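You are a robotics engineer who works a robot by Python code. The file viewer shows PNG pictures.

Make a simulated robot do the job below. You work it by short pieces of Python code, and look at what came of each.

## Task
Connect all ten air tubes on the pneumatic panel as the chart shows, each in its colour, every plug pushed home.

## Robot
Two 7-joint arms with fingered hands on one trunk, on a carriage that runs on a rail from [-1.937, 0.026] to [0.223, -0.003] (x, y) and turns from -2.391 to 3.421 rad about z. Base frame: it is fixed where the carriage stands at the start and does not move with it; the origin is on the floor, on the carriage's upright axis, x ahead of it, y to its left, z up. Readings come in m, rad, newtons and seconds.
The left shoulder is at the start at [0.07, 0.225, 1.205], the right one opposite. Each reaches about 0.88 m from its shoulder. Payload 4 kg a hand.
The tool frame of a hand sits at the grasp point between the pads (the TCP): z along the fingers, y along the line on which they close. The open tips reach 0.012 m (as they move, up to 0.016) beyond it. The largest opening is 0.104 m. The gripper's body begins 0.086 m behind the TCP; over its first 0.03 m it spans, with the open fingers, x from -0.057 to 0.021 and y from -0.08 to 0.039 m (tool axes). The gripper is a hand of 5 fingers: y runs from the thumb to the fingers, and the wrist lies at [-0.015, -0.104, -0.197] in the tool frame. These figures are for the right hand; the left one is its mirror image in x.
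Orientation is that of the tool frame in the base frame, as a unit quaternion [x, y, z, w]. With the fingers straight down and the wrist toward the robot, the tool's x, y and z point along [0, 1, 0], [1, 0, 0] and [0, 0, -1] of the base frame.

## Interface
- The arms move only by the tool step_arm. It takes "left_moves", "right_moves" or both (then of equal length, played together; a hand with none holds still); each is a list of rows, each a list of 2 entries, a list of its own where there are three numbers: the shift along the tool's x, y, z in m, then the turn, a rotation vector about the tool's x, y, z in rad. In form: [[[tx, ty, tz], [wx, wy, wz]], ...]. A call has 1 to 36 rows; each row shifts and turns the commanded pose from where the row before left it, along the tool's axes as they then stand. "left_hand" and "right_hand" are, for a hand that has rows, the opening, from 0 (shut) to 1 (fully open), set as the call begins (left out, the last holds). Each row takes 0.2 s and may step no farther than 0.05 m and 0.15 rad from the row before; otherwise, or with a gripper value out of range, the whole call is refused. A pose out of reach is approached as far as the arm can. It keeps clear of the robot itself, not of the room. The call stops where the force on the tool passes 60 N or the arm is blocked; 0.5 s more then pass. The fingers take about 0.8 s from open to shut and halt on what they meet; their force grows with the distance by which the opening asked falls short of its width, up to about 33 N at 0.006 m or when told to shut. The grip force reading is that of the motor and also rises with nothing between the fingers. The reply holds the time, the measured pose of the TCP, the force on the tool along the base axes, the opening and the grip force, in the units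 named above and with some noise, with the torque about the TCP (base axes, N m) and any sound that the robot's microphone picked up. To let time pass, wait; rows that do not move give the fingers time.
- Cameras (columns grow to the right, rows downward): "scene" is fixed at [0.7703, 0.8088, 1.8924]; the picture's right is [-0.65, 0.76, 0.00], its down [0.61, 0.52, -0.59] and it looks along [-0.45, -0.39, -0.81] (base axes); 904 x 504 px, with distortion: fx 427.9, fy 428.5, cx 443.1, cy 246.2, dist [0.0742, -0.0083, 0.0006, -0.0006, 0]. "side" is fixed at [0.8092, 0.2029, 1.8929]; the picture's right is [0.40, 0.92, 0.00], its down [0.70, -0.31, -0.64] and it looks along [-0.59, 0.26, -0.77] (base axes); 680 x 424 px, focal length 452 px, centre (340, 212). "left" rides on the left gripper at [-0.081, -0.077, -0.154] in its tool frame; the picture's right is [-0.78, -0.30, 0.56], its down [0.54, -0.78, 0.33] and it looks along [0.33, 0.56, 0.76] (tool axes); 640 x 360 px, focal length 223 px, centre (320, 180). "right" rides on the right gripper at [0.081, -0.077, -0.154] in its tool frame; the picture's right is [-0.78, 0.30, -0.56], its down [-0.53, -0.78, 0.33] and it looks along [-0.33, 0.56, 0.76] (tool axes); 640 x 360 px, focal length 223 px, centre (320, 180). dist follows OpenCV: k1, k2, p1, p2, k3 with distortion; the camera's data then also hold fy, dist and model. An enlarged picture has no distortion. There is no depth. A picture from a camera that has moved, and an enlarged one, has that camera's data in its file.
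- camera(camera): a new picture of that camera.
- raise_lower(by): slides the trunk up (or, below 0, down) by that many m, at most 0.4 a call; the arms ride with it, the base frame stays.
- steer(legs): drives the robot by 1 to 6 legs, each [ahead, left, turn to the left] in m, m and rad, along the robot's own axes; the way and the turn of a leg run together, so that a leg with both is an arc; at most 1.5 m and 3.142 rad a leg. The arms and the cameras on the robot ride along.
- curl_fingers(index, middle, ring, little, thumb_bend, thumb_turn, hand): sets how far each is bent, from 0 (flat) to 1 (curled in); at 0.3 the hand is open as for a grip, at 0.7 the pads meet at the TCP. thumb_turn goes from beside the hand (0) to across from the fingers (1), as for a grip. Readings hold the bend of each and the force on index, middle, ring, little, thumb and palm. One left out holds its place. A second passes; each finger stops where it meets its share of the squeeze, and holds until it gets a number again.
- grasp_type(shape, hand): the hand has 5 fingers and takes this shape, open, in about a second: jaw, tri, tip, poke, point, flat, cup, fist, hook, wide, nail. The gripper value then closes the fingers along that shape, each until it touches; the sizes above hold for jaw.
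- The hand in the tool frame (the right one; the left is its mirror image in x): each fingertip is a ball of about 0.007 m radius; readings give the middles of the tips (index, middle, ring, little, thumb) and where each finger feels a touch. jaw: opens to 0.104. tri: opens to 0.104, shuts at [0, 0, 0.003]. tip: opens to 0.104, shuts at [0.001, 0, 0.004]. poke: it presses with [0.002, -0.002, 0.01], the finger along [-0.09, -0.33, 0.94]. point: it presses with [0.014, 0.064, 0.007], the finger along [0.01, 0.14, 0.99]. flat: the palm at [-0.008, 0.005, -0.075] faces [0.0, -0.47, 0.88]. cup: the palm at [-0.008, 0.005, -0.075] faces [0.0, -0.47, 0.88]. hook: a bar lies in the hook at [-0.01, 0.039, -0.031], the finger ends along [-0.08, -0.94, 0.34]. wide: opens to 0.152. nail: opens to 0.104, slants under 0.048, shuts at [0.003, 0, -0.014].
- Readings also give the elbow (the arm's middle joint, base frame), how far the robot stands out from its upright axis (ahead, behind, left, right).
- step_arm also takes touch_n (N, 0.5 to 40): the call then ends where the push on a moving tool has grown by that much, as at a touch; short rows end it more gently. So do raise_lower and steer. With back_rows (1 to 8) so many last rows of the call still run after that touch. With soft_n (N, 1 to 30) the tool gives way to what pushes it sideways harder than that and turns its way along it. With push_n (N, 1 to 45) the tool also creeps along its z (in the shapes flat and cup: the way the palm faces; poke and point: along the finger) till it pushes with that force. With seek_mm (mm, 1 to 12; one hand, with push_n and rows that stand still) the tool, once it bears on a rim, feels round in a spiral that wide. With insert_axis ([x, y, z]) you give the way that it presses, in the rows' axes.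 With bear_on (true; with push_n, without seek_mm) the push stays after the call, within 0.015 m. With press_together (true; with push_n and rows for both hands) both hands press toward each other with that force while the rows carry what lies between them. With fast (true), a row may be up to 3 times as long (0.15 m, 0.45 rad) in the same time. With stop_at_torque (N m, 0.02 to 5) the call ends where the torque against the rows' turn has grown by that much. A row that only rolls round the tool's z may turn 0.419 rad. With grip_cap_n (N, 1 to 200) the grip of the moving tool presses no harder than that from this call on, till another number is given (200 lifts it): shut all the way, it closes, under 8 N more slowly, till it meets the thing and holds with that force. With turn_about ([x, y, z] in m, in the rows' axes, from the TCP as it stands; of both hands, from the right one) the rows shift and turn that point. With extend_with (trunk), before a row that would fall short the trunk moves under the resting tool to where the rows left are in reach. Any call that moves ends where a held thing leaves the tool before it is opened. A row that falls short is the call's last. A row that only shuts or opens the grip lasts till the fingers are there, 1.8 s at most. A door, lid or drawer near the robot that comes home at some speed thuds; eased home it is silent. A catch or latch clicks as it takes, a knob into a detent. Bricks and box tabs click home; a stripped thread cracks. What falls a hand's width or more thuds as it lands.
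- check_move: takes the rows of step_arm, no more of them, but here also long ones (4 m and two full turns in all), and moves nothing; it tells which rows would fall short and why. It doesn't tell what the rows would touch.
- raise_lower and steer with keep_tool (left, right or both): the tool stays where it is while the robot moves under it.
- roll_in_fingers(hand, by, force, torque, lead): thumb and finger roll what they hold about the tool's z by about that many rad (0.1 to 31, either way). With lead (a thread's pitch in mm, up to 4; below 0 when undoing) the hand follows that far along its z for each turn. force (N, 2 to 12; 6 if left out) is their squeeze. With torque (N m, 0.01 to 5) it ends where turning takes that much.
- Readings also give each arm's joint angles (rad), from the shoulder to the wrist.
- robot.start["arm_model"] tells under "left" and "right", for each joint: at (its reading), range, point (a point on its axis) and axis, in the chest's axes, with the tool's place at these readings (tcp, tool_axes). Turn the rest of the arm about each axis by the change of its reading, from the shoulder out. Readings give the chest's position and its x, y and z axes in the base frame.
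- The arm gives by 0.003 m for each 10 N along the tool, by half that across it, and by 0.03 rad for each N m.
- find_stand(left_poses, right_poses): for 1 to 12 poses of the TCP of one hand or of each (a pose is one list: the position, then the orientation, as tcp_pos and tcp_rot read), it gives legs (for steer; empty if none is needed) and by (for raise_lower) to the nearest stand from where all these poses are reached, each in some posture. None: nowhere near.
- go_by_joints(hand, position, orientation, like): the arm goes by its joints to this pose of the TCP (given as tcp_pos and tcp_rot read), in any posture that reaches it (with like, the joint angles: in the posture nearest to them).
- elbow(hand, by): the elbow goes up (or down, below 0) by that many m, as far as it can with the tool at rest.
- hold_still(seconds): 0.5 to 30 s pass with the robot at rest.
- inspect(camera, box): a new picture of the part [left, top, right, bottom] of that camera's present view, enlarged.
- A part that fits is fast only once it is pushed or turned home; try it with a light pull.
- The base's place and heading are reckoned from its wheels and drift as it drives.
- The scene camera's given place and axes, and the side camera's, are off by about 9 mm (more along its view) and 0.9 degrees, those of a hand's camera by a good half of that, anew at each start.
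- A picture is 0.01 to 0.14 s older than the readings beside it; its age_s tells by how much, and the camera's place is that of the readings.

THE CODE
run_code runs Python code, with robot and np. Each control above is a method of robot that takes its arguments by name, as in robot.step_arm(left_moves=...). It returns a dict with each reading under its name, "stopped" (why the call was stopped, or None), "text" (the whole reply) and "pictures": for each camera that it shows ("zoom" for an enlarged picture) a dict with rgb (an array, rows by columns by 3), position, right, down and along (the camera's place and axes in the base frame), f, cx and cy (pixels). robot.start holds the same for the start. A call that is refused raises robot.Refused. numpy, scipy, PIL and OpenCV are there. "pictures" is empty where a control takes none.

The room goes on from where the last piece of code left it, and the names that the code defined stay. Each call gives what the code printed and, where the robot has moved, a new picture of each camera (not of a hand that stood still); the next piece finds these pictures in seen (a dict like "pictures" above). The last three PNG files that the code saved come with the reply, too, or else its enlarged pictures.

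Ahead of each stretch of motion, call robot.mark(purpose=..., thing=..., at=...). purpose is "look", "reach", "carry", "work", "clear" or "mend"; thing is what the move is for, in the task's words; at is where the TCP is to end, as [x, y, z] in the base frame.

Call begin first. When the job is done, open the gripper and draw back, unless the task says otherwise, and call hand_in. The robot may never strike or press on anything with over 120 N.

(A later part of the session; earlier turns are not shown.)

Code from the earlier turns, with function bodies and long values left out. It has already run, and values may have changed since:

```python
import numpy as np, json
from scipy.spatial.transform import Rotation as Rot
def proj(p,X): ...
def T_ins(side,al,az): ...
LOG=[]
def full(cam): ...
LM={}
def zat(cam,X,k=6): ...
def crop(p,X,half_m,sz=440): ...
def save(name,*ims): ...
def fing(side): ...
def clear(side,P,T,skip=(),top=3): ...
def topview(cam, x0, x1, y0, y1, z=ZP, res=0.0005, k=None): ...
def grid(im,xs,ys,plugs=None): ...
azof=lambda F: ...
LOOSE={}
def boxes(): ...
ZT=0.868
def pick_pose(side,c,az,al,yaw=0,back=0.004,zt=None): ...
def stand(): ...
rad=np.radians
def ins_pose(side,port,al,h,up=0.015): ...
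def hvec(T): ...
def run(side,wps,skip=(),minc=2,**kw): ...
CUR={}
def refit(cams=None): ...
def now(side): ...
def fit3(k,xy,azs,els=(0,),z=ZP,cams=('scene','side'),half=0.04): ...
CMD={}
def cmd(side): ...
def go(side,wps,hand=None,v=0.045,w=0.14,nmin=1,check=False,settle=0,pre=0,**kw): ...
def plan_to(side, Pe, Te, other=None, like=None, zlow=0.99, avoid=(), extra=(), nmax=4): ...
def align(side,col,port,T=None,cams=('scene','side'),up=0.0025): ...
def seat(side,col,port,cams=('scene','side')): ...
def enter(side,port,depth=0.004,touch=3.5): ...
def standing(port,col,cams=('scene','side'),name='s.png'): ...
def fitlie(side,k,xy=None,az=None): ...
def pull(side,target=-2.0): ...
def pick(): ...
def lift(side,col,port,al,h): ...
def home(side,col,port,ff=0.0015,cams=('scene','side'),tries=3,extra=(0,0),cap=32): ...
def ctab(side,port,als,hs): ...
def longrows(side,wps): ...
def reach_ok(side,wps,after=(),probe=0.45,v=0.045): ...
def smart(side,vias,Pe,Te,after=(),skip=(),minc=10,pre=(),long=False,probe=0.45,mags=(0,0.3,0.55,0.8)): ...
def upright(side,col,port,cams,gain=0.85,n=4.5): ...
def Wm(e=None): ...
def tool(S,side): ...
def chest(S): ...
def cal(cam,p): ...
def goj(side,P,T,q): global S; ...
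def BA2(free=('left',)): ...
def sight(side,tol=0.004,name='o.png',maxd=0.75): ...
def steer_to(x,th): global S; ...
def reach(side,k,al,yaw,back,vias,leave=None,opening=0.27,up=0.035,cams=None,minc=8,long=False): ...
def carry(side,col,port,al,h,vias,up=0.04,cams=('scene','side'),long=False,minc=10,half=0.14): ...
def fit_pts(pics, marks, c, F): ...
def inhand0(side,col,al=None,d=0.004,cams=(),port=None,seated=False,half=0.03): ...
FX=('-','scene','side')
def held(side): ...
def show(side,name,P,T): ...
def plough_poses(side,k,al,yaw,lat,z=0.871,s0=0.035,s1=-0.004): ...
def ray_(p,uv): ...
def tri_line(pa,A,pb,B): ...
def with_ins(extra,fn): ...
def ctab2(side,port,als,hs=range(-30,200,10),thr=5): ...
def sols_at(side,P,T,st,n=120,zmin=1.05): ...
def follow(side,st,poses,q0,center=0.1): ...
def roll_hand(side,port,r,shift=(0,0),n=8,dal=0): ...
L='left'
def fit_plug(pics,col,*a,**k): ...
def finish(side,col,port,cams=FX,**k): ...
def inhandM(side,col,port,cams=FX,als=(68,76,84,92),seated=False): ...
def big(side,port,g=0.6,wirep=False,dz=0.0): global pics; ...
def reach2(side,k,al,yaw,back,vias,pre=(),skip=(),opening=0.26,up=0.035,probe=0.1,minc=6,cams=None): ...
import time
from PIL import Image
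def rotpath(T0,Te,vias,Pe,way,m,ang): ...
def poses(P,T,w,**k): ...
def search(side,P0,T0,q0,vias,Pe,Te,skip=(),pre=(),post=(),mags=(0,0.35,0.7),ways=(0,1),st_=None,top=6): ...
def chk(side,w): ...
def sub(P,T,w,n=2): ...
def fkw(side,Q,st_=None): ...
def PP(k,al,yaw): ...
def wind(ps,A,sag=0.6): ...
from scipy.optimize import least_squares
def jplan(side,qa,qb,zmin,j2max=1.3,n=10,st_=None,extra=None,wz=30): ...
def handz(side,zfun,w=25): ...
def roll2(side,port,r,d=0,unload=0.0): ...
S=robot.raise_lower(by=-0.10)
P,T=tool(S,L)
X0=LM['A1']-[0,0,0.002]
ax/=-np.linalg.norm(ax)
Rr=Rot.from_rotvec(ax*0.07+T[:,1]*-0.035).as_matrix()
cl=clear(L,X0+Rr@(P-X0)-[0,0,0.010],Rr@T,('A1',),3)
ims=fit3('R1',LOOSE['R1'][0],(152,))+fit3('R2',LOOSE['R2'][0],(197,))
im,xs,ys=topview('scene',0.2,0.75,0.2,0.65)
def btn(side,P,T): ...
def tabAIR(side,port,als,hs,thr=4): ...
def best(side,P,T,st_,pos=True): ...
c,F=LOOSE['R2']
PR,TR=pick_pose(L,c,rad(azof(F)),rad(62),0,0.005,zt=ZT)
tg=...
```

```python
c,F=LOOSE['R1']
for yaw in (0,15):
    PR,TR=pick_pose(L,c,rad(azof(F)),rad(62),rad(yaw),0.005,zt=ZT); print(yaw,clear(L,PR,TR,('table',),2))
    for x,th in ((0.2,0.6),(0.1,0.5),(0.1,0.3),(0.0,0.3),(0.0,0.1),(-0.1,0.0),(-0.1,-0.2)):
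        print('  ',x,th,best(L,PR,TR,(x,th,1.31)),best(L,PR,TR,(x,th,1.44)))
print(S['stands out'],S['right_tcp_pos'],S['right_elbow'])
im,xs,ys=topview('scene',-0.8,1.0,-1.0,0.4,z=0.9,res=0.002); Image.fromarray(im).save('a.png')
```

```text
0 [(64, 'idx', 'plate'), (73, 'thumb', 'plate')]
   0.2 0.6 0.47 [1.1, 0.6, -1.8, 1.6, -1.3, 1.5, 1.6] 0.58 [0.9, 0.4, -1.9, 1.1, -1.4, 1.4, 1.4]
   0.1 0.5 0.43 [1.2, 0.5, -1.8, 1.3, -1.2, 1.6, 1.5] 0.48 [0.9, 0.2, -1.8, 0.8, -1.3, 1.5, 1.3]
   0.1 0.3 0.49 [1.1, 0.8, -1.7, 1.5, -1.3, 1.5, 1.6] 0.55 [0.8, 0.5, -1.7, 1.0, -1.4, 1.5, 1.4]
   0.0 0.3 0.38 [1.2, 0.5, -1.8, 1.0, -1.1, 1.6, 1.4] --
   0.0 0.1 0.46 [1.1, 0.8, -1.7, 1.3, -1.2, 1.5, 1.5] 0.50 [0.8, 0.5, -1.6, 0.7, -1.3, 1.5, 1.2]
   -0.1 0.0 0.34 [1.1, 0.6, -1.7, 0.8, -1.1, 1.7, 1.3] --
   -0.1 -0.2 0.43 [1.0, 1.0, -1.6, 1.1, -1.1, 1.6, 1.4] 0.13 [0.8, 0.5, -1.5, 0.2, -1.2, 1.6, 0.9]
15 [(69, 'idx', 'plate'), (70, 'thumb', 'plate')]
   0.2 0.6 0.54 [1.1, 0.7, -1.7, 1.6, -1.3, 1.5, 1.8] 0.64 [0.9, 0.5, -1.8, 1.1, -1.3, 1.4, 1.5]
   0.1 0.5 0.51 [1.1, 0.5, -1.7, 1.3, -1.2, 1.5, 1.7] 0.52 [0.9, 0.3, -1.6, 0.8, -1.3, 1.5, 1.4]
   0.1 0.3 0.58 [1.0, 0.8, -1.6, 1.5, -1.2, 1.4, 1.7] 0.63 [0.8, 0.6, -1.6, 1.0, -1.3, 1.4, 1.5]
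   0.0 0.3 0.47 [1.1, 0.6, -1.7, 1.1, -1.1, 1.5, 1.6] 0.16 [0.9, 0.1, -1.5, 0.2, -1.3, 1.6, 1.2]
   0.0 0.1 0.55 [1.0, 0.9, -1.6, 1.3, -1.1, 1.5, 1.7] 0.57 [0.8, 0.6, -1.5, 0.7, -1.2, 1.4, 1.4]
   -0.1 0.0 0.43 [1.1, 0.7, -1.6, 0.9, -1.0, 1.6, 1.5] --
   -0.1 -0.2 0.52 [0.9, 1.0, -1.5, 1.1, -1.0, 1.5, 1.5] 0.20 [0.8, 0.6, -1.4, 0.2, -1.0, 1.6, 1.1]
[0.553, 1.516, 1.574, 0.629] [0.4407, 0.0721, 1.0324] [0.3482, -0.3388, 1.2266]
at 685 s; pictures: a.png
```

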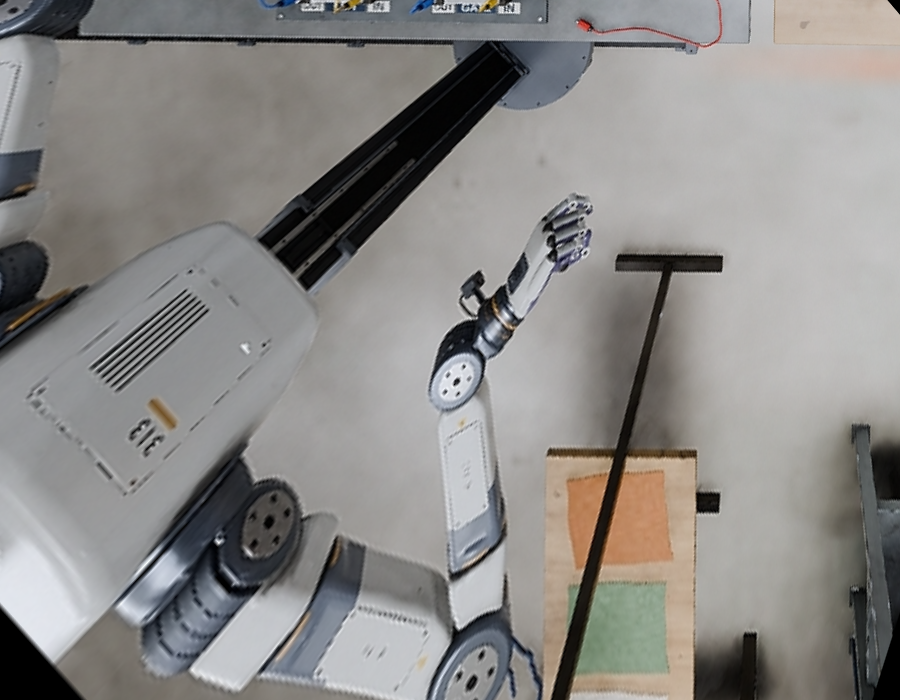

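```python
P,T=tool(S,L)
ret=[(P+[-0.018,-0.003,0.012],T),(P+[-0.045,0.002,0.04],T),(P+[-0.075,0.0,0.085],T)]
robot.mark(purpose='clear',thing='plug in port 1A',at=(ret[-1][0]+[0,0,0.125]).round(3).tolist())
ok=run(L,ret,skip=('A1*',),hand=0.25,pre=2,v=0.022)
X=np.array([-0.08,0.68,0.97]); save('t.png',*[crop(zat(k,X,2.5),X,0.18,800) for k in('scene','side')])
standing('A1','B')
```

```text
12:idx/B1* 25:idx/B1* 40:idx/B1* 55:idx/B1* 70:idx/B1* 87:idx/B1* 94:idx/B1*
go 9 rows; stopped None err mm [ 0.1  2.  -2.6] deg [0.2 0.1 0.1] F [-1.0, 0.6, -0.5] open 0.0268 q [ 0.95  1.32 -1.54  0.89 -0.01  1.61 -0.29] []
A1 centre [-0.3  0.2 11.7] [-0.02 -0.02 -1.  ] {'n': 125, 'good': 71, 'cres': 0.1}
at 688 s; pictures: scene, left, side, t.png, s.png
```

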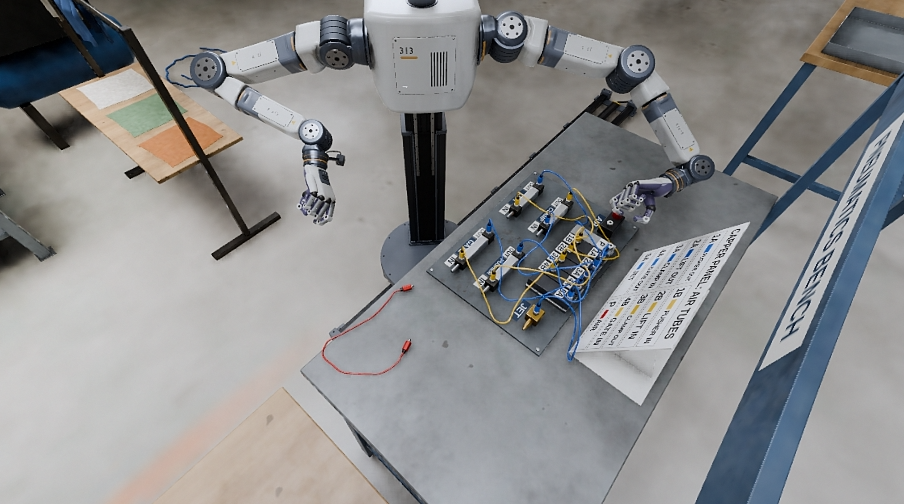

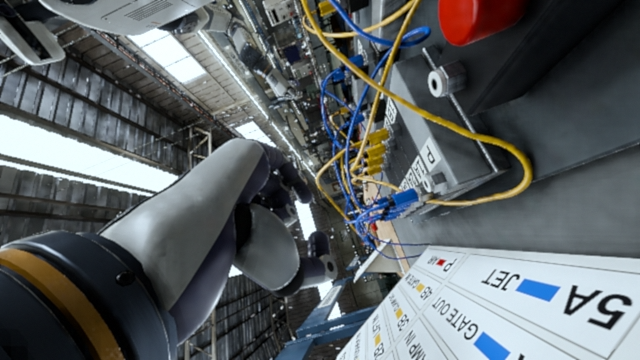

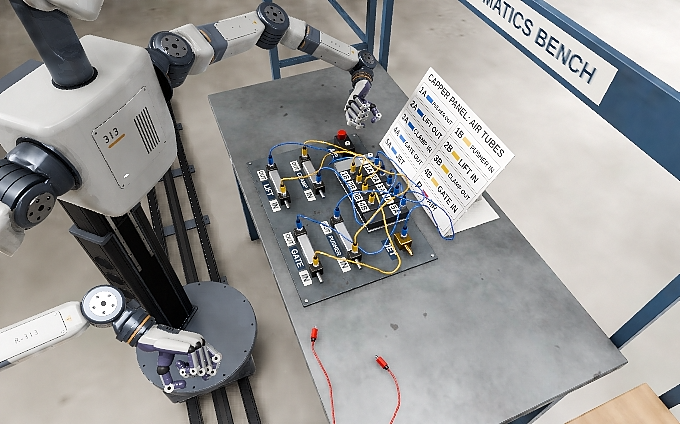

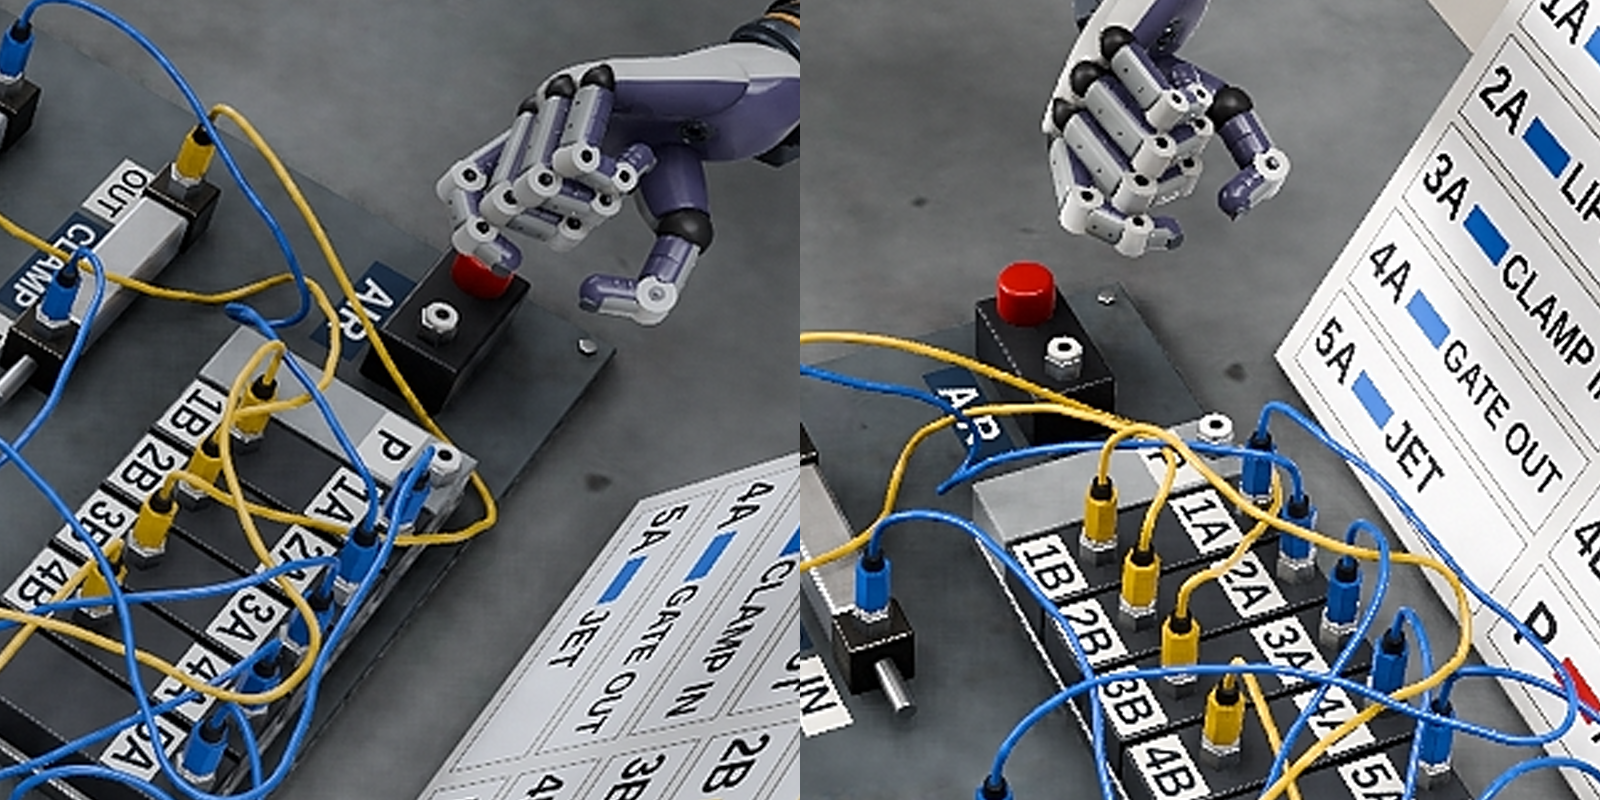

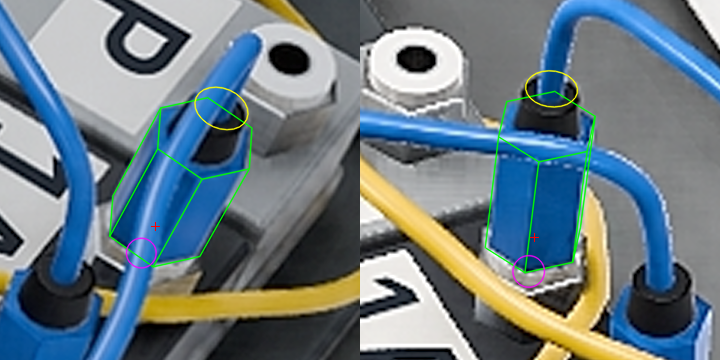

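```python
S1=(0.12,0.45,1.435); S2=(-0.30,0.70,1.435)
def allsol(side,P,T,st_):
    o=[x for x in sols_at(side,P,T,st_,n=80) if x[0][5]>0 and x[0][1]<1.75 and x[0][2]<0.3]
    return ['%.2f %s e%s'%(x[2],x[0].round(1).tolist(),x[1].round(2).tolist()) for x in o[:2]]
for pos in ((0.42,0.46,1.55),(0.40,0.55,1.55)):
    for h in (-10,15,40): print('S1',pos,h,allsol(L,np.array(pos),T_ins(L,rad(66),rad(h)),S1))
for pos in ((-0.42,0.62,1.52),(-0.48,0.55,1.36),(-0.45,0.62,1.33),(-0.3,0.66,1.2)):
    for h in (15,35,55): print('S2',pos,h,allsol(L,np.array(pos),T_ins(L,rad(66),rad(h)),S2))
```

```text
S1 (0.42, 0.46, 1.55) -10 ['0.73 [1.7, 1.4, -1.1, 1.7, -0.5, 1.3, 1.1] e[0.01, 0.56, 1.46]']
S1 (0.42, 0.46, 1.55) 15 ['0.47 [1.3, 1.5, -0.6, 2.0, -1.0, 1.0, 1.7] e[-0.02, 0.56, 1.44]']
S1 (0.42, 0.46, 1.55) 40 ['0.25 [1.8, 1.4, -1.0, 2.3, -1.6, 1.1, 2.4] e[-0.01, 0.56, 1.46]']
S1 (0.4, 0.55, 1.55) -10 ['0.49 [1.8, 1.4, -1.2, 1.4, -0.5, 1.5, 0.9] e[0.01, 0.56, 1.46]']
S1 (0.4, 0.55, 1.55) 15 ['0.72 [1.5, 1.5, -0.8, 1.8, -0.8, 1.1, 1.3] e[-0.04, 0.55, 1.45]', '0.72 [0.9, 1.5, -0.2, 1.8, -0.8, 1.2, 1.4] e[-0.03, 0.55, 1.43]']
S1 (0.4, 0.55, 1.55) 40 ['0.44 [1.7, 1.6, -0.9, 2.1, -1.4, 1.0, 2.0] e[-0.05, 0.54, 1.45]', '0.44 [0.9, 1.6, -0.2, 2.1, -1.3, 0.9, 2.0] e[-0.06, 0.54, 1.46]']
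S2 (-0.42, 0.62, 1.52) 15 []
S2 (-0.42, 0.62, 1.52) 35 []
S2 (-0.42, 0.62, 1.52) 55 []
S2 (-0.48, 0.55, 1.36) 15 []
S2 (-0.48, 0.55, 1.36) 35 []
S2 (-0.48, 0.55, 1.36) 55 []
S2 (-0.45, 0.62, 1.33) 15 []
S2 (-0.45, 0.62, 1.33) 35 []
S2 (-0.45, 0.62, 1.33) 55 []
S2 (-0.3, 0.66, 1.2) 15 ['0.70 [0.6, 1.7, -1.2, 1.4, 0.0, 1.3, -0.3] e[-0.62, 0.47, 1.46]']
S2 (-0.3, 0.66, 1.2) 35 []
S2 (-0.3, 0.66, 1.2) 55 []
at 688 s; pictures: none, as the robot has not moved
```

```python
def allsol2(side,P,T,st_,n=3):
    o=[x for x in sols_at(side,P,T,st_,n=80) if x[0][5]>0]
    return ['%.2f %s'%(x[2],x[0].round(1).tolist()) for x in o[:n]]
for S2 in ((-0.30,0.70,1.435),(-0.3,1.1,1.435),(-0.5,0.9,1.435),(-0.62,0.6,1.435)):
    for pos,h in (((-0.42,0.60,1.52),35),((-0.48,0.53,1.34),35),((-0.3,0.66,1.2),20)):
        print(S2,pos,h,allsol2(L,np.array(pos),T_ins(L,rad(66),rad(h)),S2))
    print('   ',[k+' '+best(L,*v,(S2[0],S2[1],1.30)) for k,v in tg.items()])
```

```text
(-0.3, 0.7, 1.435) (-0.42, 0.6, 1.52) 35 ['0.42 [1.6, 2.1, -1.0, 1.7, -0.4, 1.5, 0.9]', '0.20 [-0.5, 1.2, 1.6, 1.7, -0.8, 1.8, 1.3]']
(-0.3, 0.7, 1.435) (-0.48, 0.53, 1.34) 35 ['0.20 [-0.8, 0.6, 1.6, 1.9, -0.8, 1.8, 0.9]']
(-0.3, 0.7, 1.435) (-0.3, 0.66, 1.2) 20 ['0.80 [0.7, 1.7, -1.3, 1.5, 0.0, 1.2, -0.3]', '0.76 [0.1, 1.8, -0.9, 1.5, 0.2, 1.2, -0.4]', '0.54 [-0.5, 1.0, 0.7, 1.5, -0.8, 1.5, 0.4]']
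    ['P 0.81 [0.8, 1.0, -1.2, 0.8, -0.2, 1.2, -0.2]', 'AIR 0.56 [0.9, 1.1, -1.4, 0.9, -0.3, 1.4, -0.2]', 'pk 0.61 [0.5, 1.4, -1.3, 1.5, -1.1, 1.4, 1.3]']
(-0.3, 1.1, 1.435) (-0.42, 0.6, 1.52) 35 ['0.75 [0.2, 1.8, 0.1, 1.6, -0.2, 1.3, 0.7]', '0.66 [1.6, 1.5, -1.1, 1.6, -0.5, 1.3, 1.0]', '0.63 [1.1, 1.5, -0.5, 1.6, -0.6, 1.4, 1.0]']
(-0.3, 1.1, 1.435) (-0.48, 0.53, 1.34) 35 ['0.59 [1.2, 2.0, -1.3, 1.9, -0.2, 1.2, 0.2]', '0.49 [-0.4, 1.0, 0.9, 1.9, -0.8, 1.5, 0.8]', '0.24 [2.6, 0.4, 2.2, 1.9, 1.0, 1.8, -1.0]']
(-0.3, 1.1, 1.435) (-0.3, 0.66, 1.2) 20 ['0.76 [1.1, 1.1, -1.3, 1.3, -0.4, 1.2, 0.2]']
    ['P --', 'AIR --', 'pk 0.40 [1.1, 0.9, -1.7, 1.3, -1.2, 1.6, 1.4]']
(-0.5, 0.9, 1.435) (-0.42, 0.6, 1.52) 35 ['0.67 [1.0, 1.3, -0.4, 1.8, -1.0, 1.1, 1.4]', '0.67 [1.6, 1.4, -1.0, 1.8, -0.8, 1.0, 1.3]', '0.67 [-0.1, 1.8, 0.5, 1.8, -0.5, 0.9, 1.1]']
(-0.5, 0.9, 1.435) (-0.48, 0.53, 1.34) 35 ['0.28 [-0.3, 0.9, 0.7, 2.2, -1.1, 1.2, 1.2]', '0.28 [1.3, 1.9, -1.3, 2.2, -0.4, 0.7, 0.5]', '0.28 [0.7, 2.0, -0.9, 2.2, 0.1, 0.6, 0.1]']
(-0.5, 0.9, 1.435) (-0.3, 0.66, 1.2) 20 ['1.08 [1.1, 1.0, -1.3, 1.4, -0.5, 0.9, 0.3]', '0.92 [0.7, 0.9, -0.7, 1.4, -0.9, 1.1, 0.5]', '0.16 [1.8, -0.0, 2.4, 1.4, 1.9, 1.8, -0.7]']
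    ['P --', 'AIR --', 'pk 0.47 [1.1, 0.7, -1.7, 1.2, -1.1, 1.5, 1.6]']
(-0.62, 0.6, 1.435) (-0.42, 0.6, 1.52) 35 ['0.58 [1.6, 1.6, -1.0, 1.9, -1.0, 0.9, 1.5]', '0.58 [0.9, 1.7, -0.4, 1.9, -0.9, 0.8, 1.4]', '0.58 [0.3, 1.4, 0.4, 1.9, -1.1, 1.1, 1.6]']
(-0.62, 0.6, 1.435) (-0.48, 0.53, 1.34) 35 ['0.16 [-0.3, 0.8, 0.9, 2.4, -1.4, 1.2, 1.4]', '0.16 [1.4, 2.1, -1.5, 2.4, -0.6, 0.4, 0.8]', '0.16 [0.9, 2.1, -1.2, 2.4, 0.1, 0.4, 0.1]']
(-0.62, 0.6, 1.435) (-0.3, 0.66, 1.2) 20 ['1.11 [0.6, 1.1, -0.5, 1.4, -0.8, 0.9, 0.5]', '1.11 [0.9, 1.2, -1.1, 1.4, -0.4, 0.8, 0.3]', '0.19 [1.8, 0.1, 2.4, 1.4, 2.0, 1.8, -0.6]']
    ['P --', 'AIR --', 'pk 0.54 [1.0, 0.9, -1.6, 1.2, -1.0, 1.5, 1.7]']
at 688 s; pictures: none, as the robot has not moved
```

```python
t0=time.time()
def TI(al,h): return T_ins(L,rad(al),rad(h))
res=[]
for x,th in ((-0.15,0.95),(-0.2,0.9),(-0.2,1.0),(-0.25,0.85),(-0.25,0.95),(-0.3,0.8),(-0.3,0.9),(-0.35,0.8),(-0.4,0.75),(-0.45,0.7)):
    sz=(x,th,1.27)
    pth=[(np.array([-0.44,0.58,1.385]),TI(66,35)),(np.array([-0.42,0.60,1.30]),TI(66,32)),(np.array([-0.3,0.66,1.18]),TI(66,24)),(np.array([-0.14,0.71,1.05]),TI(68,16)),tg['P']]
    s0=[o for o in sols_at(L,*tg['P'],sz,n=50) if o[0][5]>0]
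    if not s0: print(x,th,'P --'); continue
    ps=poses(*pth[-1],pth[::-1][1:]); o=follow(L,sz,ps,s0[0][0])
    print(x,th,'P %.2f'%s0[0][2],'path %.2f'%min(a[2] for a in o),'err %.3f'%max(a[3] for a in o),'j2max %.2f'%max(a[0][1] for a in o),o[-1][0].round(1),'AIR',best(L,*tg['AIR'],sz)[:4],'pk',best(L,*tg['pk'],(x,th,1.33))[:4])
print(time.time()-t0)
```

```text
-0.15 0.95 P 0.59 path 0.21 err 0.000 j2max 2.06 [ 1.   2.1 -0.8  1.3 -0.1  1.8  0.6] AIR 0.31 pk 0.47
-0.2 0.9 P 0.68 path 0.33 err 0.000 j2max 2.10 [ 1.2  2.1 -0.8  1.4 -0.2  1.7  0.7] AIR 0.40 pk 0.50
-0.2 1.0 P 0.62 path 0.38 err 0.000 j2max 1.98 [ 1.   2.  -0.6  1.4 -0.2  1.6  0.7] AIR 0.35 pk 0.45
-0.25 0.85 P 0.75 path 0.43 err 0.000 j2max 2.12 [ 1.3  2.1 -0.8  1.6 -0.3  1.6  0.8] AIR 0.47 pk 0.53
-0.25 0.95 P 0.69 path 0.49 err 0.000 j2max 2.00 [ 1.1  2.  -0.7  1.6 -0.2  1.5  0.8] AIR 0.43 pk 0.47
-0.3 0.8 P 0.80 path 0.43 err 0.000 j2max 2.14 [ 1.4  2.1 -0.9  1.7 -0.3  1.5  0.9] AIR 0.53 pk 0.56
-0.3 0.9 P 0.67 path 0.55 err 0.000 j2max 2.01 [ 1.2  2.  -0.7  1.7 -0.3  1.4  0.8] AIR 0.49 pk 0.50
-0.35 0.8 P 0.71 path 0.48 err 0.000 j2max 2.08 [ 1.4  2.  -0.8  1.8 -0.3  1.3  1. ] AIR 0.56 pk 0.55
-0.4 0.75 P 0.63 path 0.49 err 0.000 j2max 2.08 [ 1.4  2.  -0.8  1.8 -0.4  1.2  1. ] AIR 0.59 pk 0.57
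-0.45 0.7 P 0.51 path 0.50 err 0.000 j2max 2.07 [ 1.4  2.  -0.8  1.9 -0.5  1.1  1.1] AIR 0.61 pk 0.58
6.672500371932983
at 688 s; pictures: none, as the robot has not moved
```

```python
c,F=LOOSE['R1']; Pp,Tp=pick_pose(L,c,rad(azof(F)),rad(61),rad(10),0.006,zt=ZT+0.001)
S=robot.raise_lower(by=0.125); LOG.append(S); CMD.clear(); print(S['stopped'],stand(),tool(S,L)[0])
robot.mark(purpose='reach',thing='red air tube plug',at=Pp.round(3).tolist())
steer_to(0.12,0.45); print(stand(),tool(S,L)[0])
```

```text
None (-0.0985, 0.795, 1.4355) [-0.1249  0.7078  1.1477]
None [0.12, -0.0022, 0.445] [] [0.33, 0.6722, 1.1462] [0.649, -0.1173, 1.1569]
(0.117, 0.445, 1.4353) [0.3287 0.673  1.1476]
at 693 s; pictures: scene, right, left, side
```

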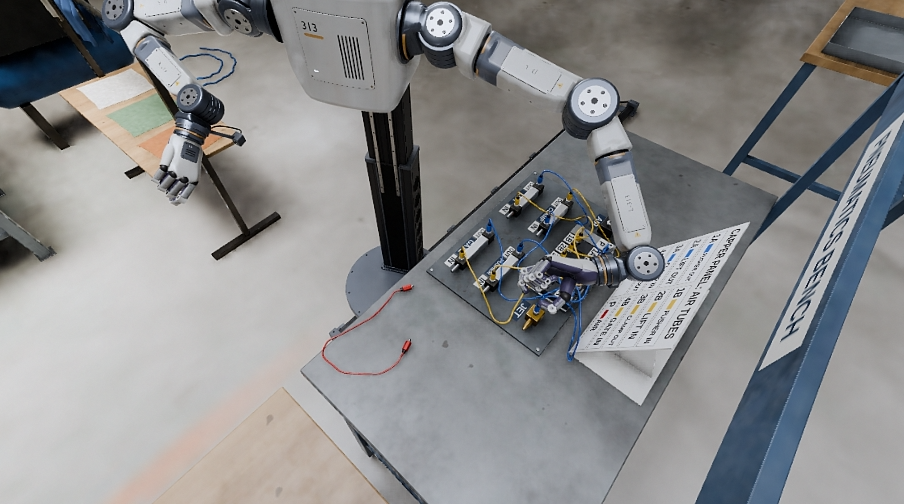

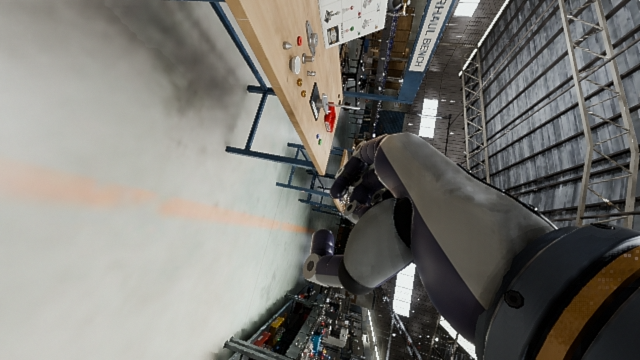

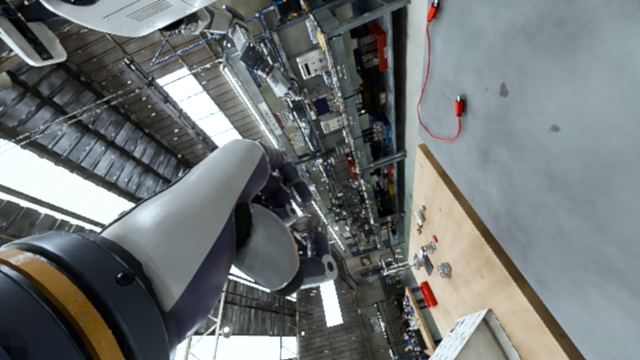

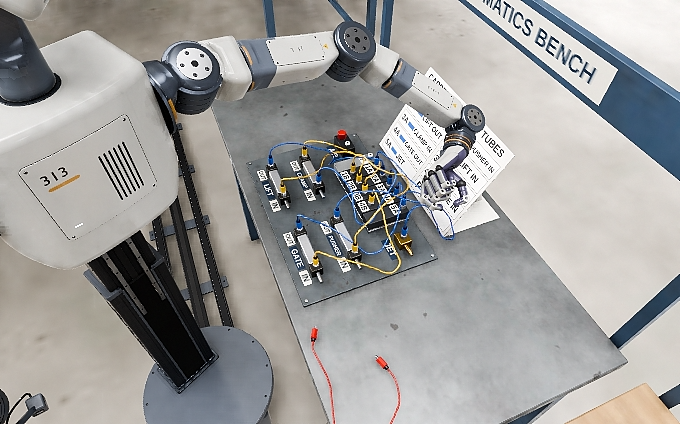

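```python
def TR_(al,h,r):
    T=TI(al,h); return Rot.from_rotvec(-hvec(T)*r).as_matrix()@T
print(TR_(66,15,-0.3)[:,1].round(2))
st=stand(); P,T=cmd(L); q0=np.array(S['left_joint angles'])
vias=[([0.37,0.52,1.11],0.45),([0.37,0.37,0.99],0.92)]
w1,a=rotpath(T,Tp,vias,Pp+[0,0,0.04],0,0,0); ps=poses(P,T,w1); print(a,len(ps),[clear(L,p_,t_,(),1)[0] for p_,t_ in ps[::3]])
Th=TR_(66,15,-0.3); Ph=np.array([0.41,0.53,1.56]); Pl=Pp+[0,0,0.024]
w2,a=rotpath(Tp,Th,[([0.365,0.37,1.0],0.2),([0.40,0.46,1.22],0.85),([0.41,0.51,1.42],1.0)],Ph,0,0,0); ps2=poses(Pl,Tp,w2)
print(a,wind(ps2,np.array([0.56,0.36,0.87])))
o=follow(L,st,ps+[(Pp,Tp)]+ps2,q0); print([round(x[2],2) for x in o[::3]],o[-1][0].round(2))
print(chk(L,sub(P,T,w1,2)+[(Pp-[0,0,0.003],Tp),(Pl,Tp)]+sub(Pl,Tp,w2,2)))
```

```text
[ 0.25 -0.92 -0.3 ]
1.7640882416449855 15 [(118, 'cam', 'chart'), (217, 'cam', 'chart'), (220, 'idx', 'PI*'), (185, 'idx', 'GI*'), (106, 'thumb', 'table')]
1.6689424907205261 -17/14 -3/40 18/59 64/69 111/62 133/47 140/38 145/31 148/26 149/26
[np.float64(0.5), np.float64(0.77), np.float64(0.72), np.float64(0.61), np.float64(0.53), np.float64(0.54), np.float64(0.65), np.float64(0.51), np.float64(0.32), np.float64(0.24), np.float64(0.31), np.float64(0.51)] [ 1.47  1.39 -0.62  1.86 -1.12  1.33  1.44]
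('every row is in reach', 20)
at 693 s; pictures: scene, side
```

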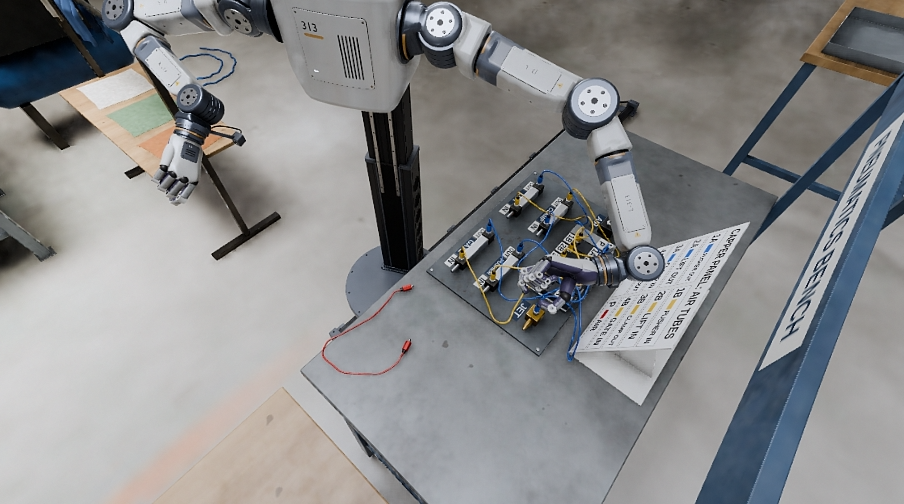

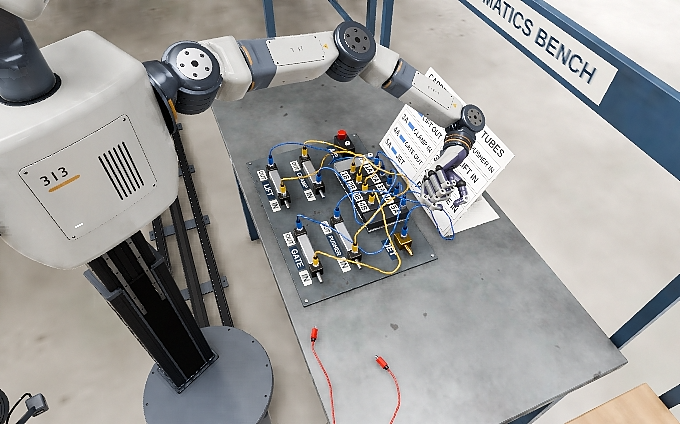

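```python
go(L,w1,hand=0.27,settle=1); CUR.clear(); CUR.update(side=L,k='R1',al=61,yaw=10,back=0.005)
if not S['stopped']: refit((L,))
```

```text
go 16 rows; stopped None err mm [0.2 1.2 1. ] deg [ 0.1  0.2 -0. ] F [0.7, -0.1, 0.7] open 0.028 q [ 1.04  0.47 -1.91  1.12 -1.13  1.39  1.48] []
R1 [0.3552 0.3347 0.868 ] moved [ 0.8 -0.9  1.5] az 152 el -2 {'n': 53, 'good': 42, 'cres': None}
at 696 s; pictures: scene, left, side, p.png
```

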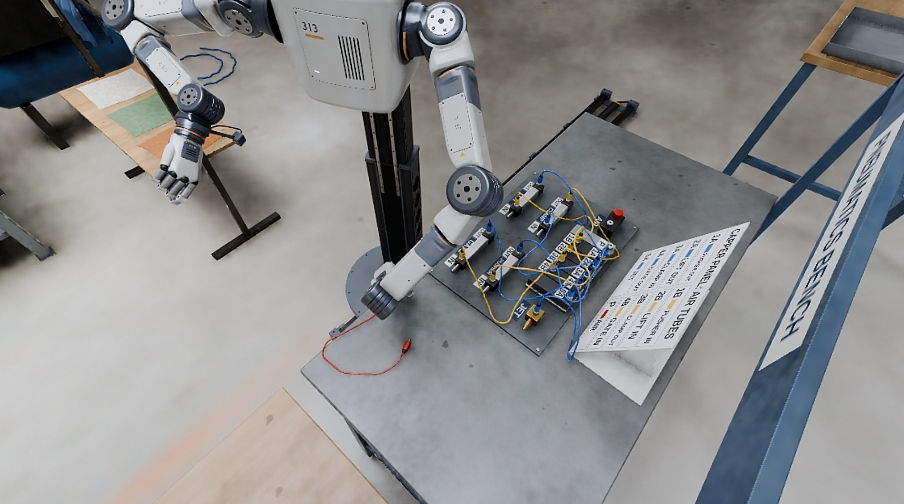

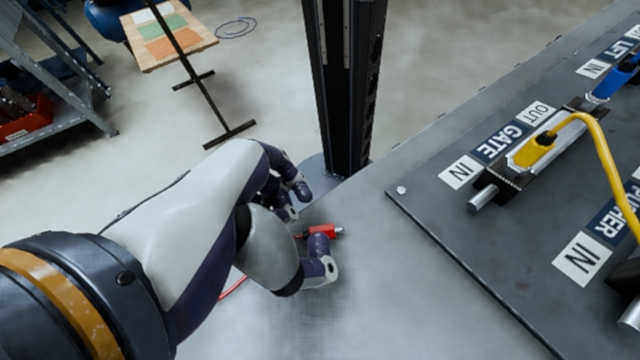

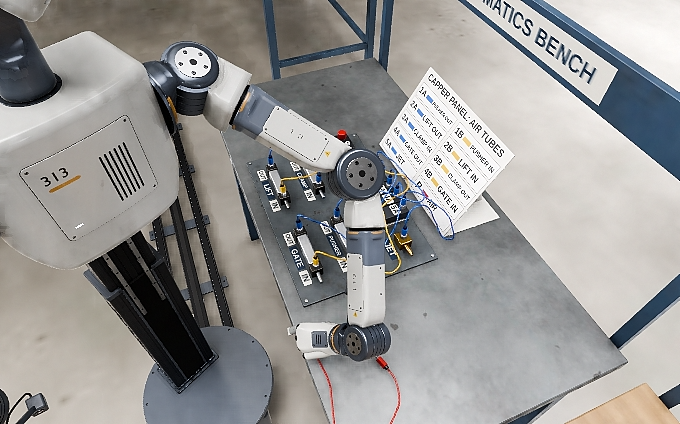

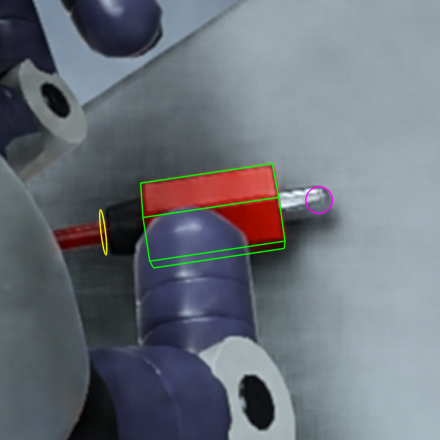

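```python
CUR['back']=0.004
ok=pick(); print(ok)
if ok:
    ok=lift(L,'R','P',68,16); print(ok)
    if ok: inhand0(L,'R',al=68)
```

```text
go 5 rows; stopped None err mm [ 0.7 -0.4  0.3] deg [-0.1  0.1  0.1] F [0.0, -0.6, -0.1] open 0.028 q [ 0.97  0.39 -1.91  0.96 -1.13  1.38  1.4 ] []
P [0.356  0.3318 0.8551] tips [0.354  0.3098 0.8684 0.3678 0.3514 0.8696] touch [[0.3559, 0.3137, 0.861], None, None, None, [0.3669, 0.3535, 0.8608]]
[-1.1, 0.4, 4.4]
{'opening': 0.0077, 'finger_force': 4.8, 'finger forces': [7.7, 0.1, 0.0, 0.0, 7.1, 0.1], 'bend': [0.74, 0.98, 1.0, 1.0, 0.5, 1.0], 'touch': [[-0.0027, 0.0073, -0.0125], None, None, None, [-0.0042, -0.0097, -0.013]], 'wrist_force': [1.0, -1.3, 2.0], 'wrist_torque': [-0.01, 0.0, -0.01]} tips [-0.0038, 0.0102, -0.0133] [-0.0029, -0.0143, -0.0145] stopped None
P [0.3556 0.3322 0.855 ] tips [0.3554 0.3216 0.8685 0.3644 0.3444 0.8691] touch [[0.3569, 0.3241, 0.8672], None, None, None, [0.3612, 0.3406, 0.8684]]
True
{'opening': 0.0072, 'finger_force': 5.6, 'finger forces': [6.8, 0.0, 0.0, 0.1, 6.7, 0.0], 'bend': [0.74, 1.0, 1.0, 1.0, 0.5, 1.0], 'touch': [[-0.0026, 0.0051, -0.0132], None, None, None, [-0.0038, -0.008, -0.0147]], 'wrist_force': [0.0, -1.1, 0.4], 'wrist_torque': [-0.02, 0.0, 0.0]} tips [-0.0026, 0.0096, -0.0128] [-0.0029, -0.0143, -0.0145] stopped None
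True
alpha 64 a_y -0.17 ahead 4.7 mm ct [-0.0071 -0.0028 -0.012 ] axis [-0.88  0.47  0.06] {'n': 60, 'good': 50, 'cres': None}
at 702 s; pictures: scene, left, side, p.png
```

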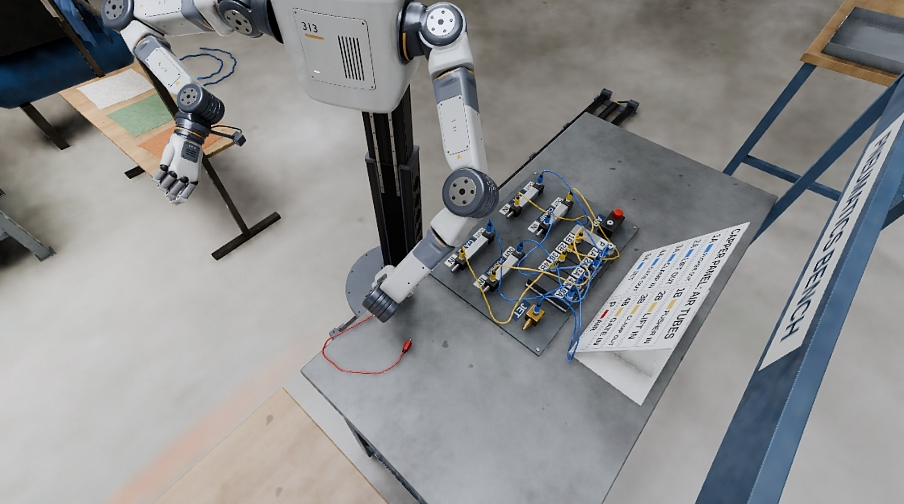

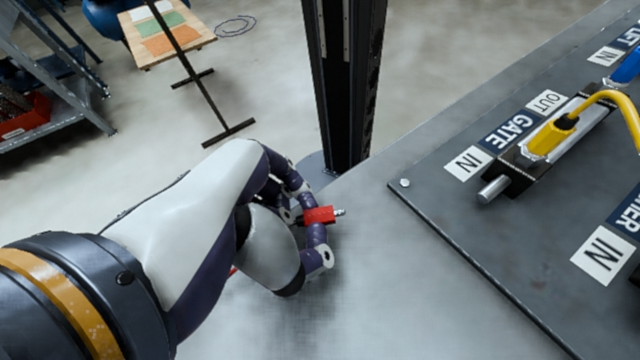

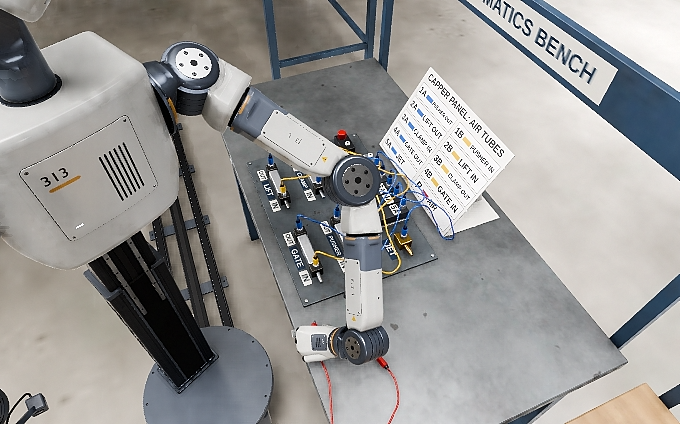

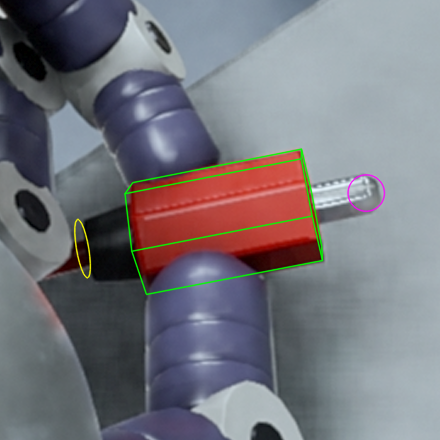

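```python
P,T=cmd(L)
w2,a=rotpath(T,Th,[([0.365,0.37,1.0],0.2),([0.40,0.46,1.22],0.85),([0.42,0.50,1.42],1.0)],Ph,0,0,0)
ok,t=reach_ok(L,w2,probe=0); print(t)
if ok:
    go(L,w2,hand=0,grip_cap_n=24,v=0.036,settle=2); fing(L); print(held(L))
    X=np.array([0.42,0.47,1.3]); save('t.png',*[crop(zat(k,X,1.2),X,0.33,800) for k in('scene','side')])
```

```text
every row is in reach
go 24 rows; stopped None err mm [ 0.4  3.3 -1.5] deg [-0.   0.   0.2] F [0.9, -0.3, -0.3] open 0.0071 q [ 1.94  1.45 -1.17  1.85 -1.04  1.24  1.38] []
{'opening': 0.0071, 'finger_force': 10.7, 'finger forces': [10.0, 0.0, 0.0, 0.0, 9.9, 0.1], 'bend': [0.75, 1.0, 1.0, 1.0, 0.5, 1.0], 'touch': [[-0.0039, 0.0049, -0.0135], None, None, None, [-0.0041, -0.0083, -0.0162]], 'wrist_force': [0.9, -0.3, -0.3], 'wrist_torque': [0.0, 0.02, 0.0]} tips [-0.0043, 0.0088, -0.0126] [-0.004, -0.0137, -0.0149] stopped None
True
at 707 s; pictures: scene, left, side, t.png
```

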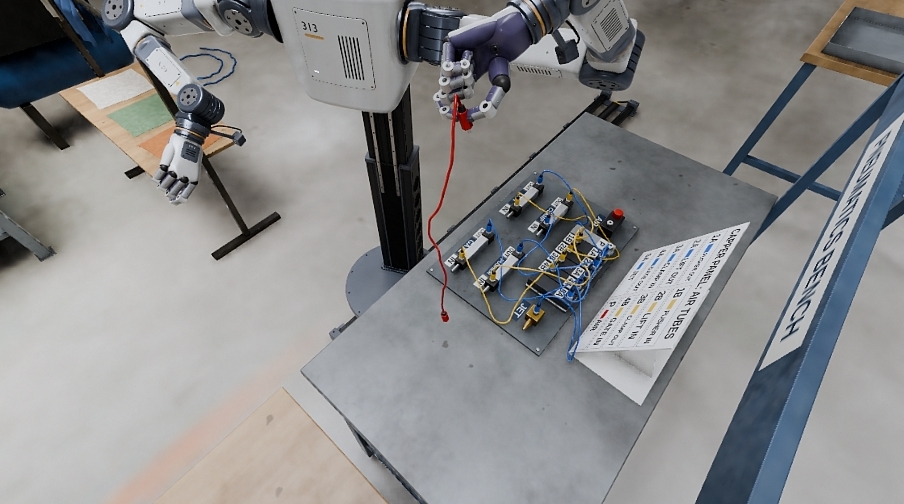

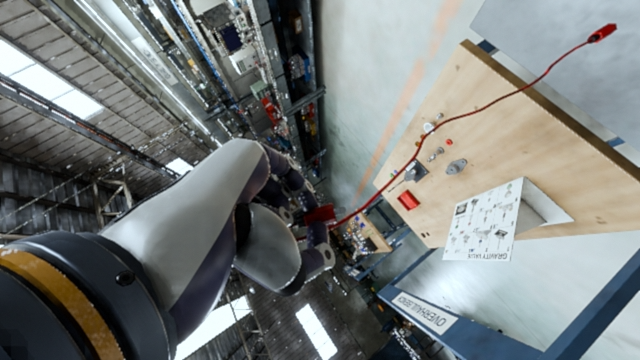

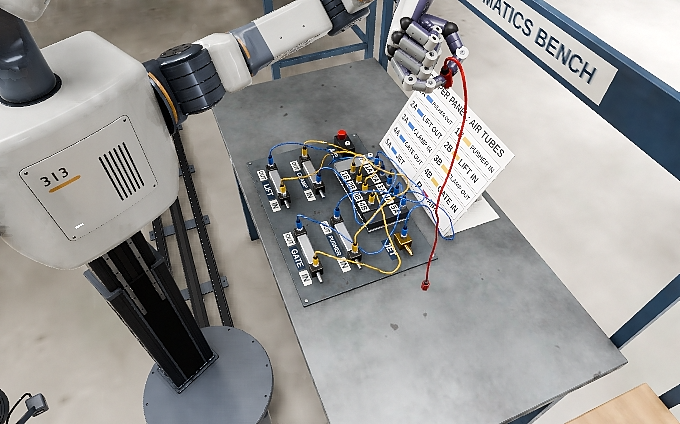

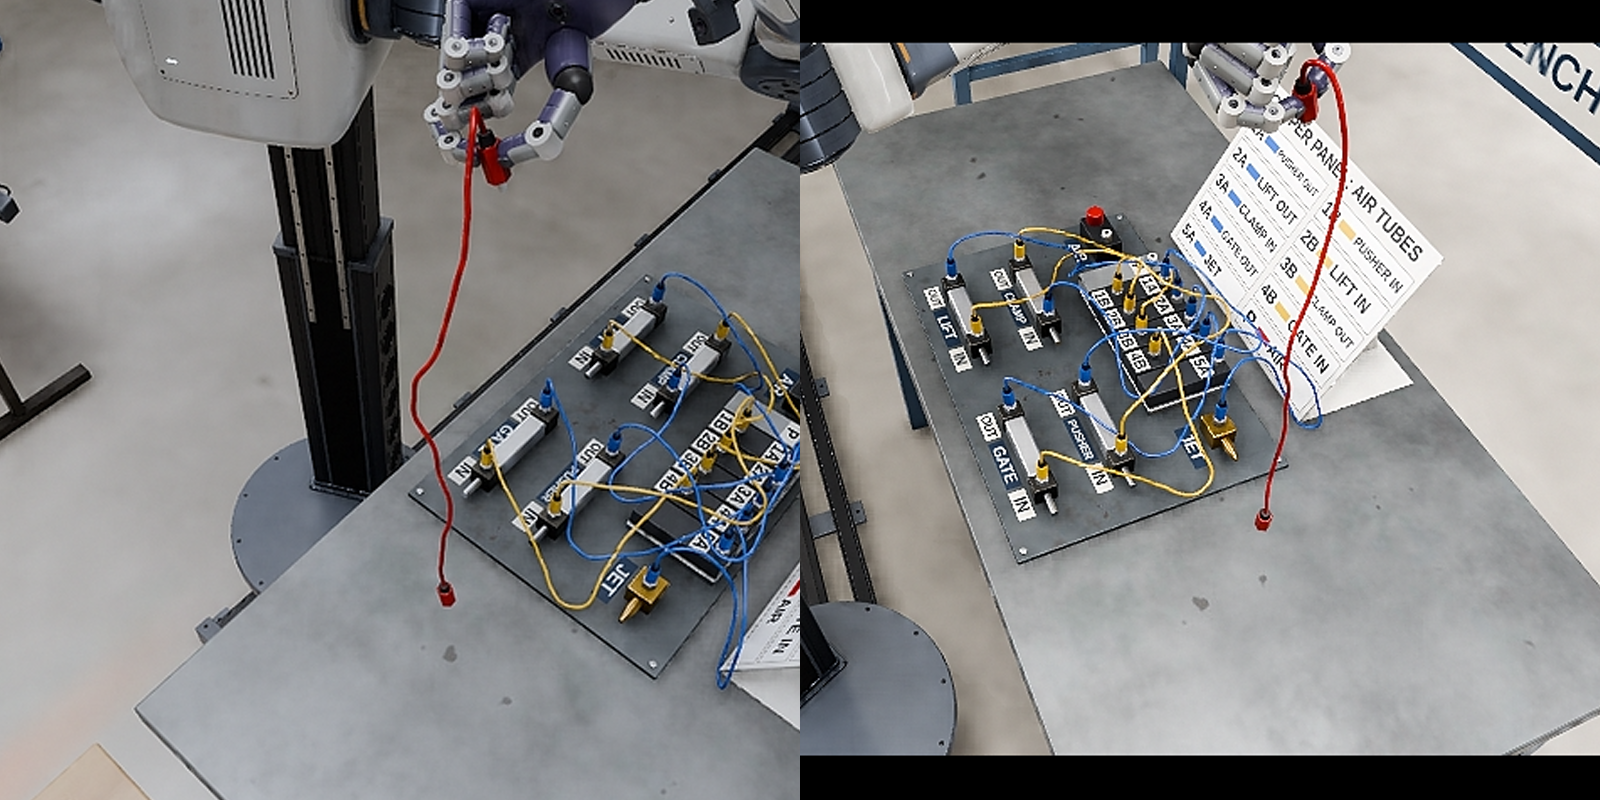

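```python
def tri2(uv1,uv2):
    pa=cal('scene',full('scene')); pb=cal('side',full('side'))
    s=least_squares(lambda X:np.r_[proj(pa,X[None])[0]-uv1,proj(pb,X[None])[0]-uv2],np.array([0,0.5,1.0])); return s.x,s.fun.round(1)
print(tri2(np.array([445,317.]),np.array([425,286.])),tool(S,L)[0])
inhandM(L,'R',None,cams=FX,als=(60,68,76,84))
```

```text
(array([0.4465, 0.5496, 1.0939]), array([-0.,  0., -0., -0.])) [0.4104 0.5333 1.5585]
alpha 66 a_y -0.12 ahead 8.1 mm ct [-0.0122 -0.0009 -0.0112] axis [-0.1   0.4  -0.91] {'n': 126, 'good': 82, 'cres': 0.2}
at 710 s; pictures: p.png
```

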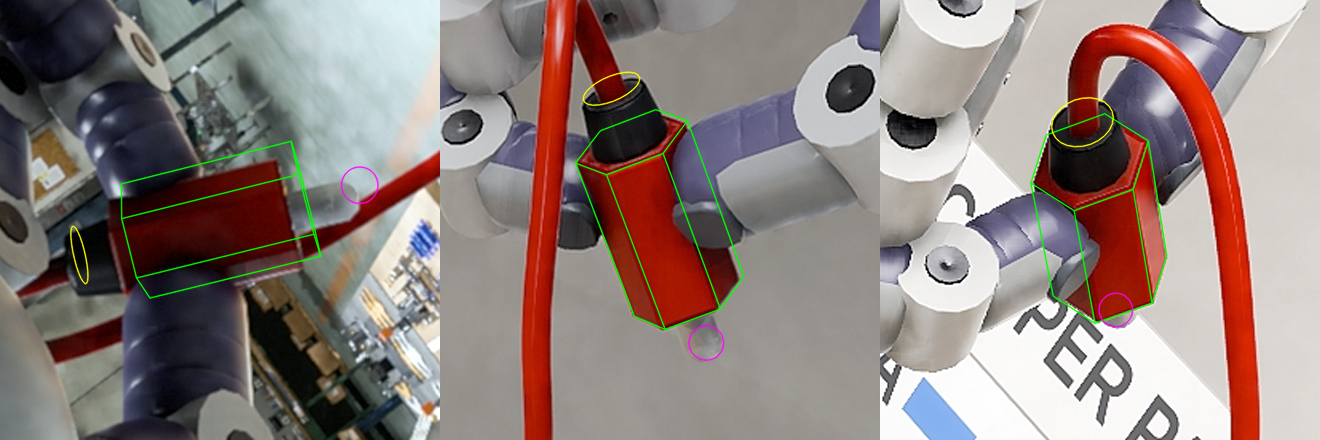

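```python
steer_to(-0.30,0.88); print(stand(),tool(S,L)[0],held(L)); fing(L)
```

```text
None [-0.3035, 0.0044, 0.88] [] [-0.2675, 0.6121, 1.5572] [0.2247, 0.1234, 1.157]
(-0.3073, 0.88, 1.4342) [-0.2688  0.6128  1.5586] True
{'opening': 0.0067, 'finger_force': 11.1, 'finger forces': [10.1, 0.0, 0.1, 0.0, 10.0, 0.0], 'bend': [0.75, 1.0, 1.0, 1.0, 0.5, 1.0], 'touch': [[-0.0039, 0.0054, -0.0126], None, None, None, [-0.0037, -0.0083, -0.0137]], 'wrist_force': [0.0, -0.7, 0.0], 'wrist_torque': [0.01, -0.01, -0.02]} tips [-0.0043, 0.0088, -0.0126] [-0.003, -0.0138, -0.0152] stopped None
at 713 s; pictures: scene, right, left, side
```

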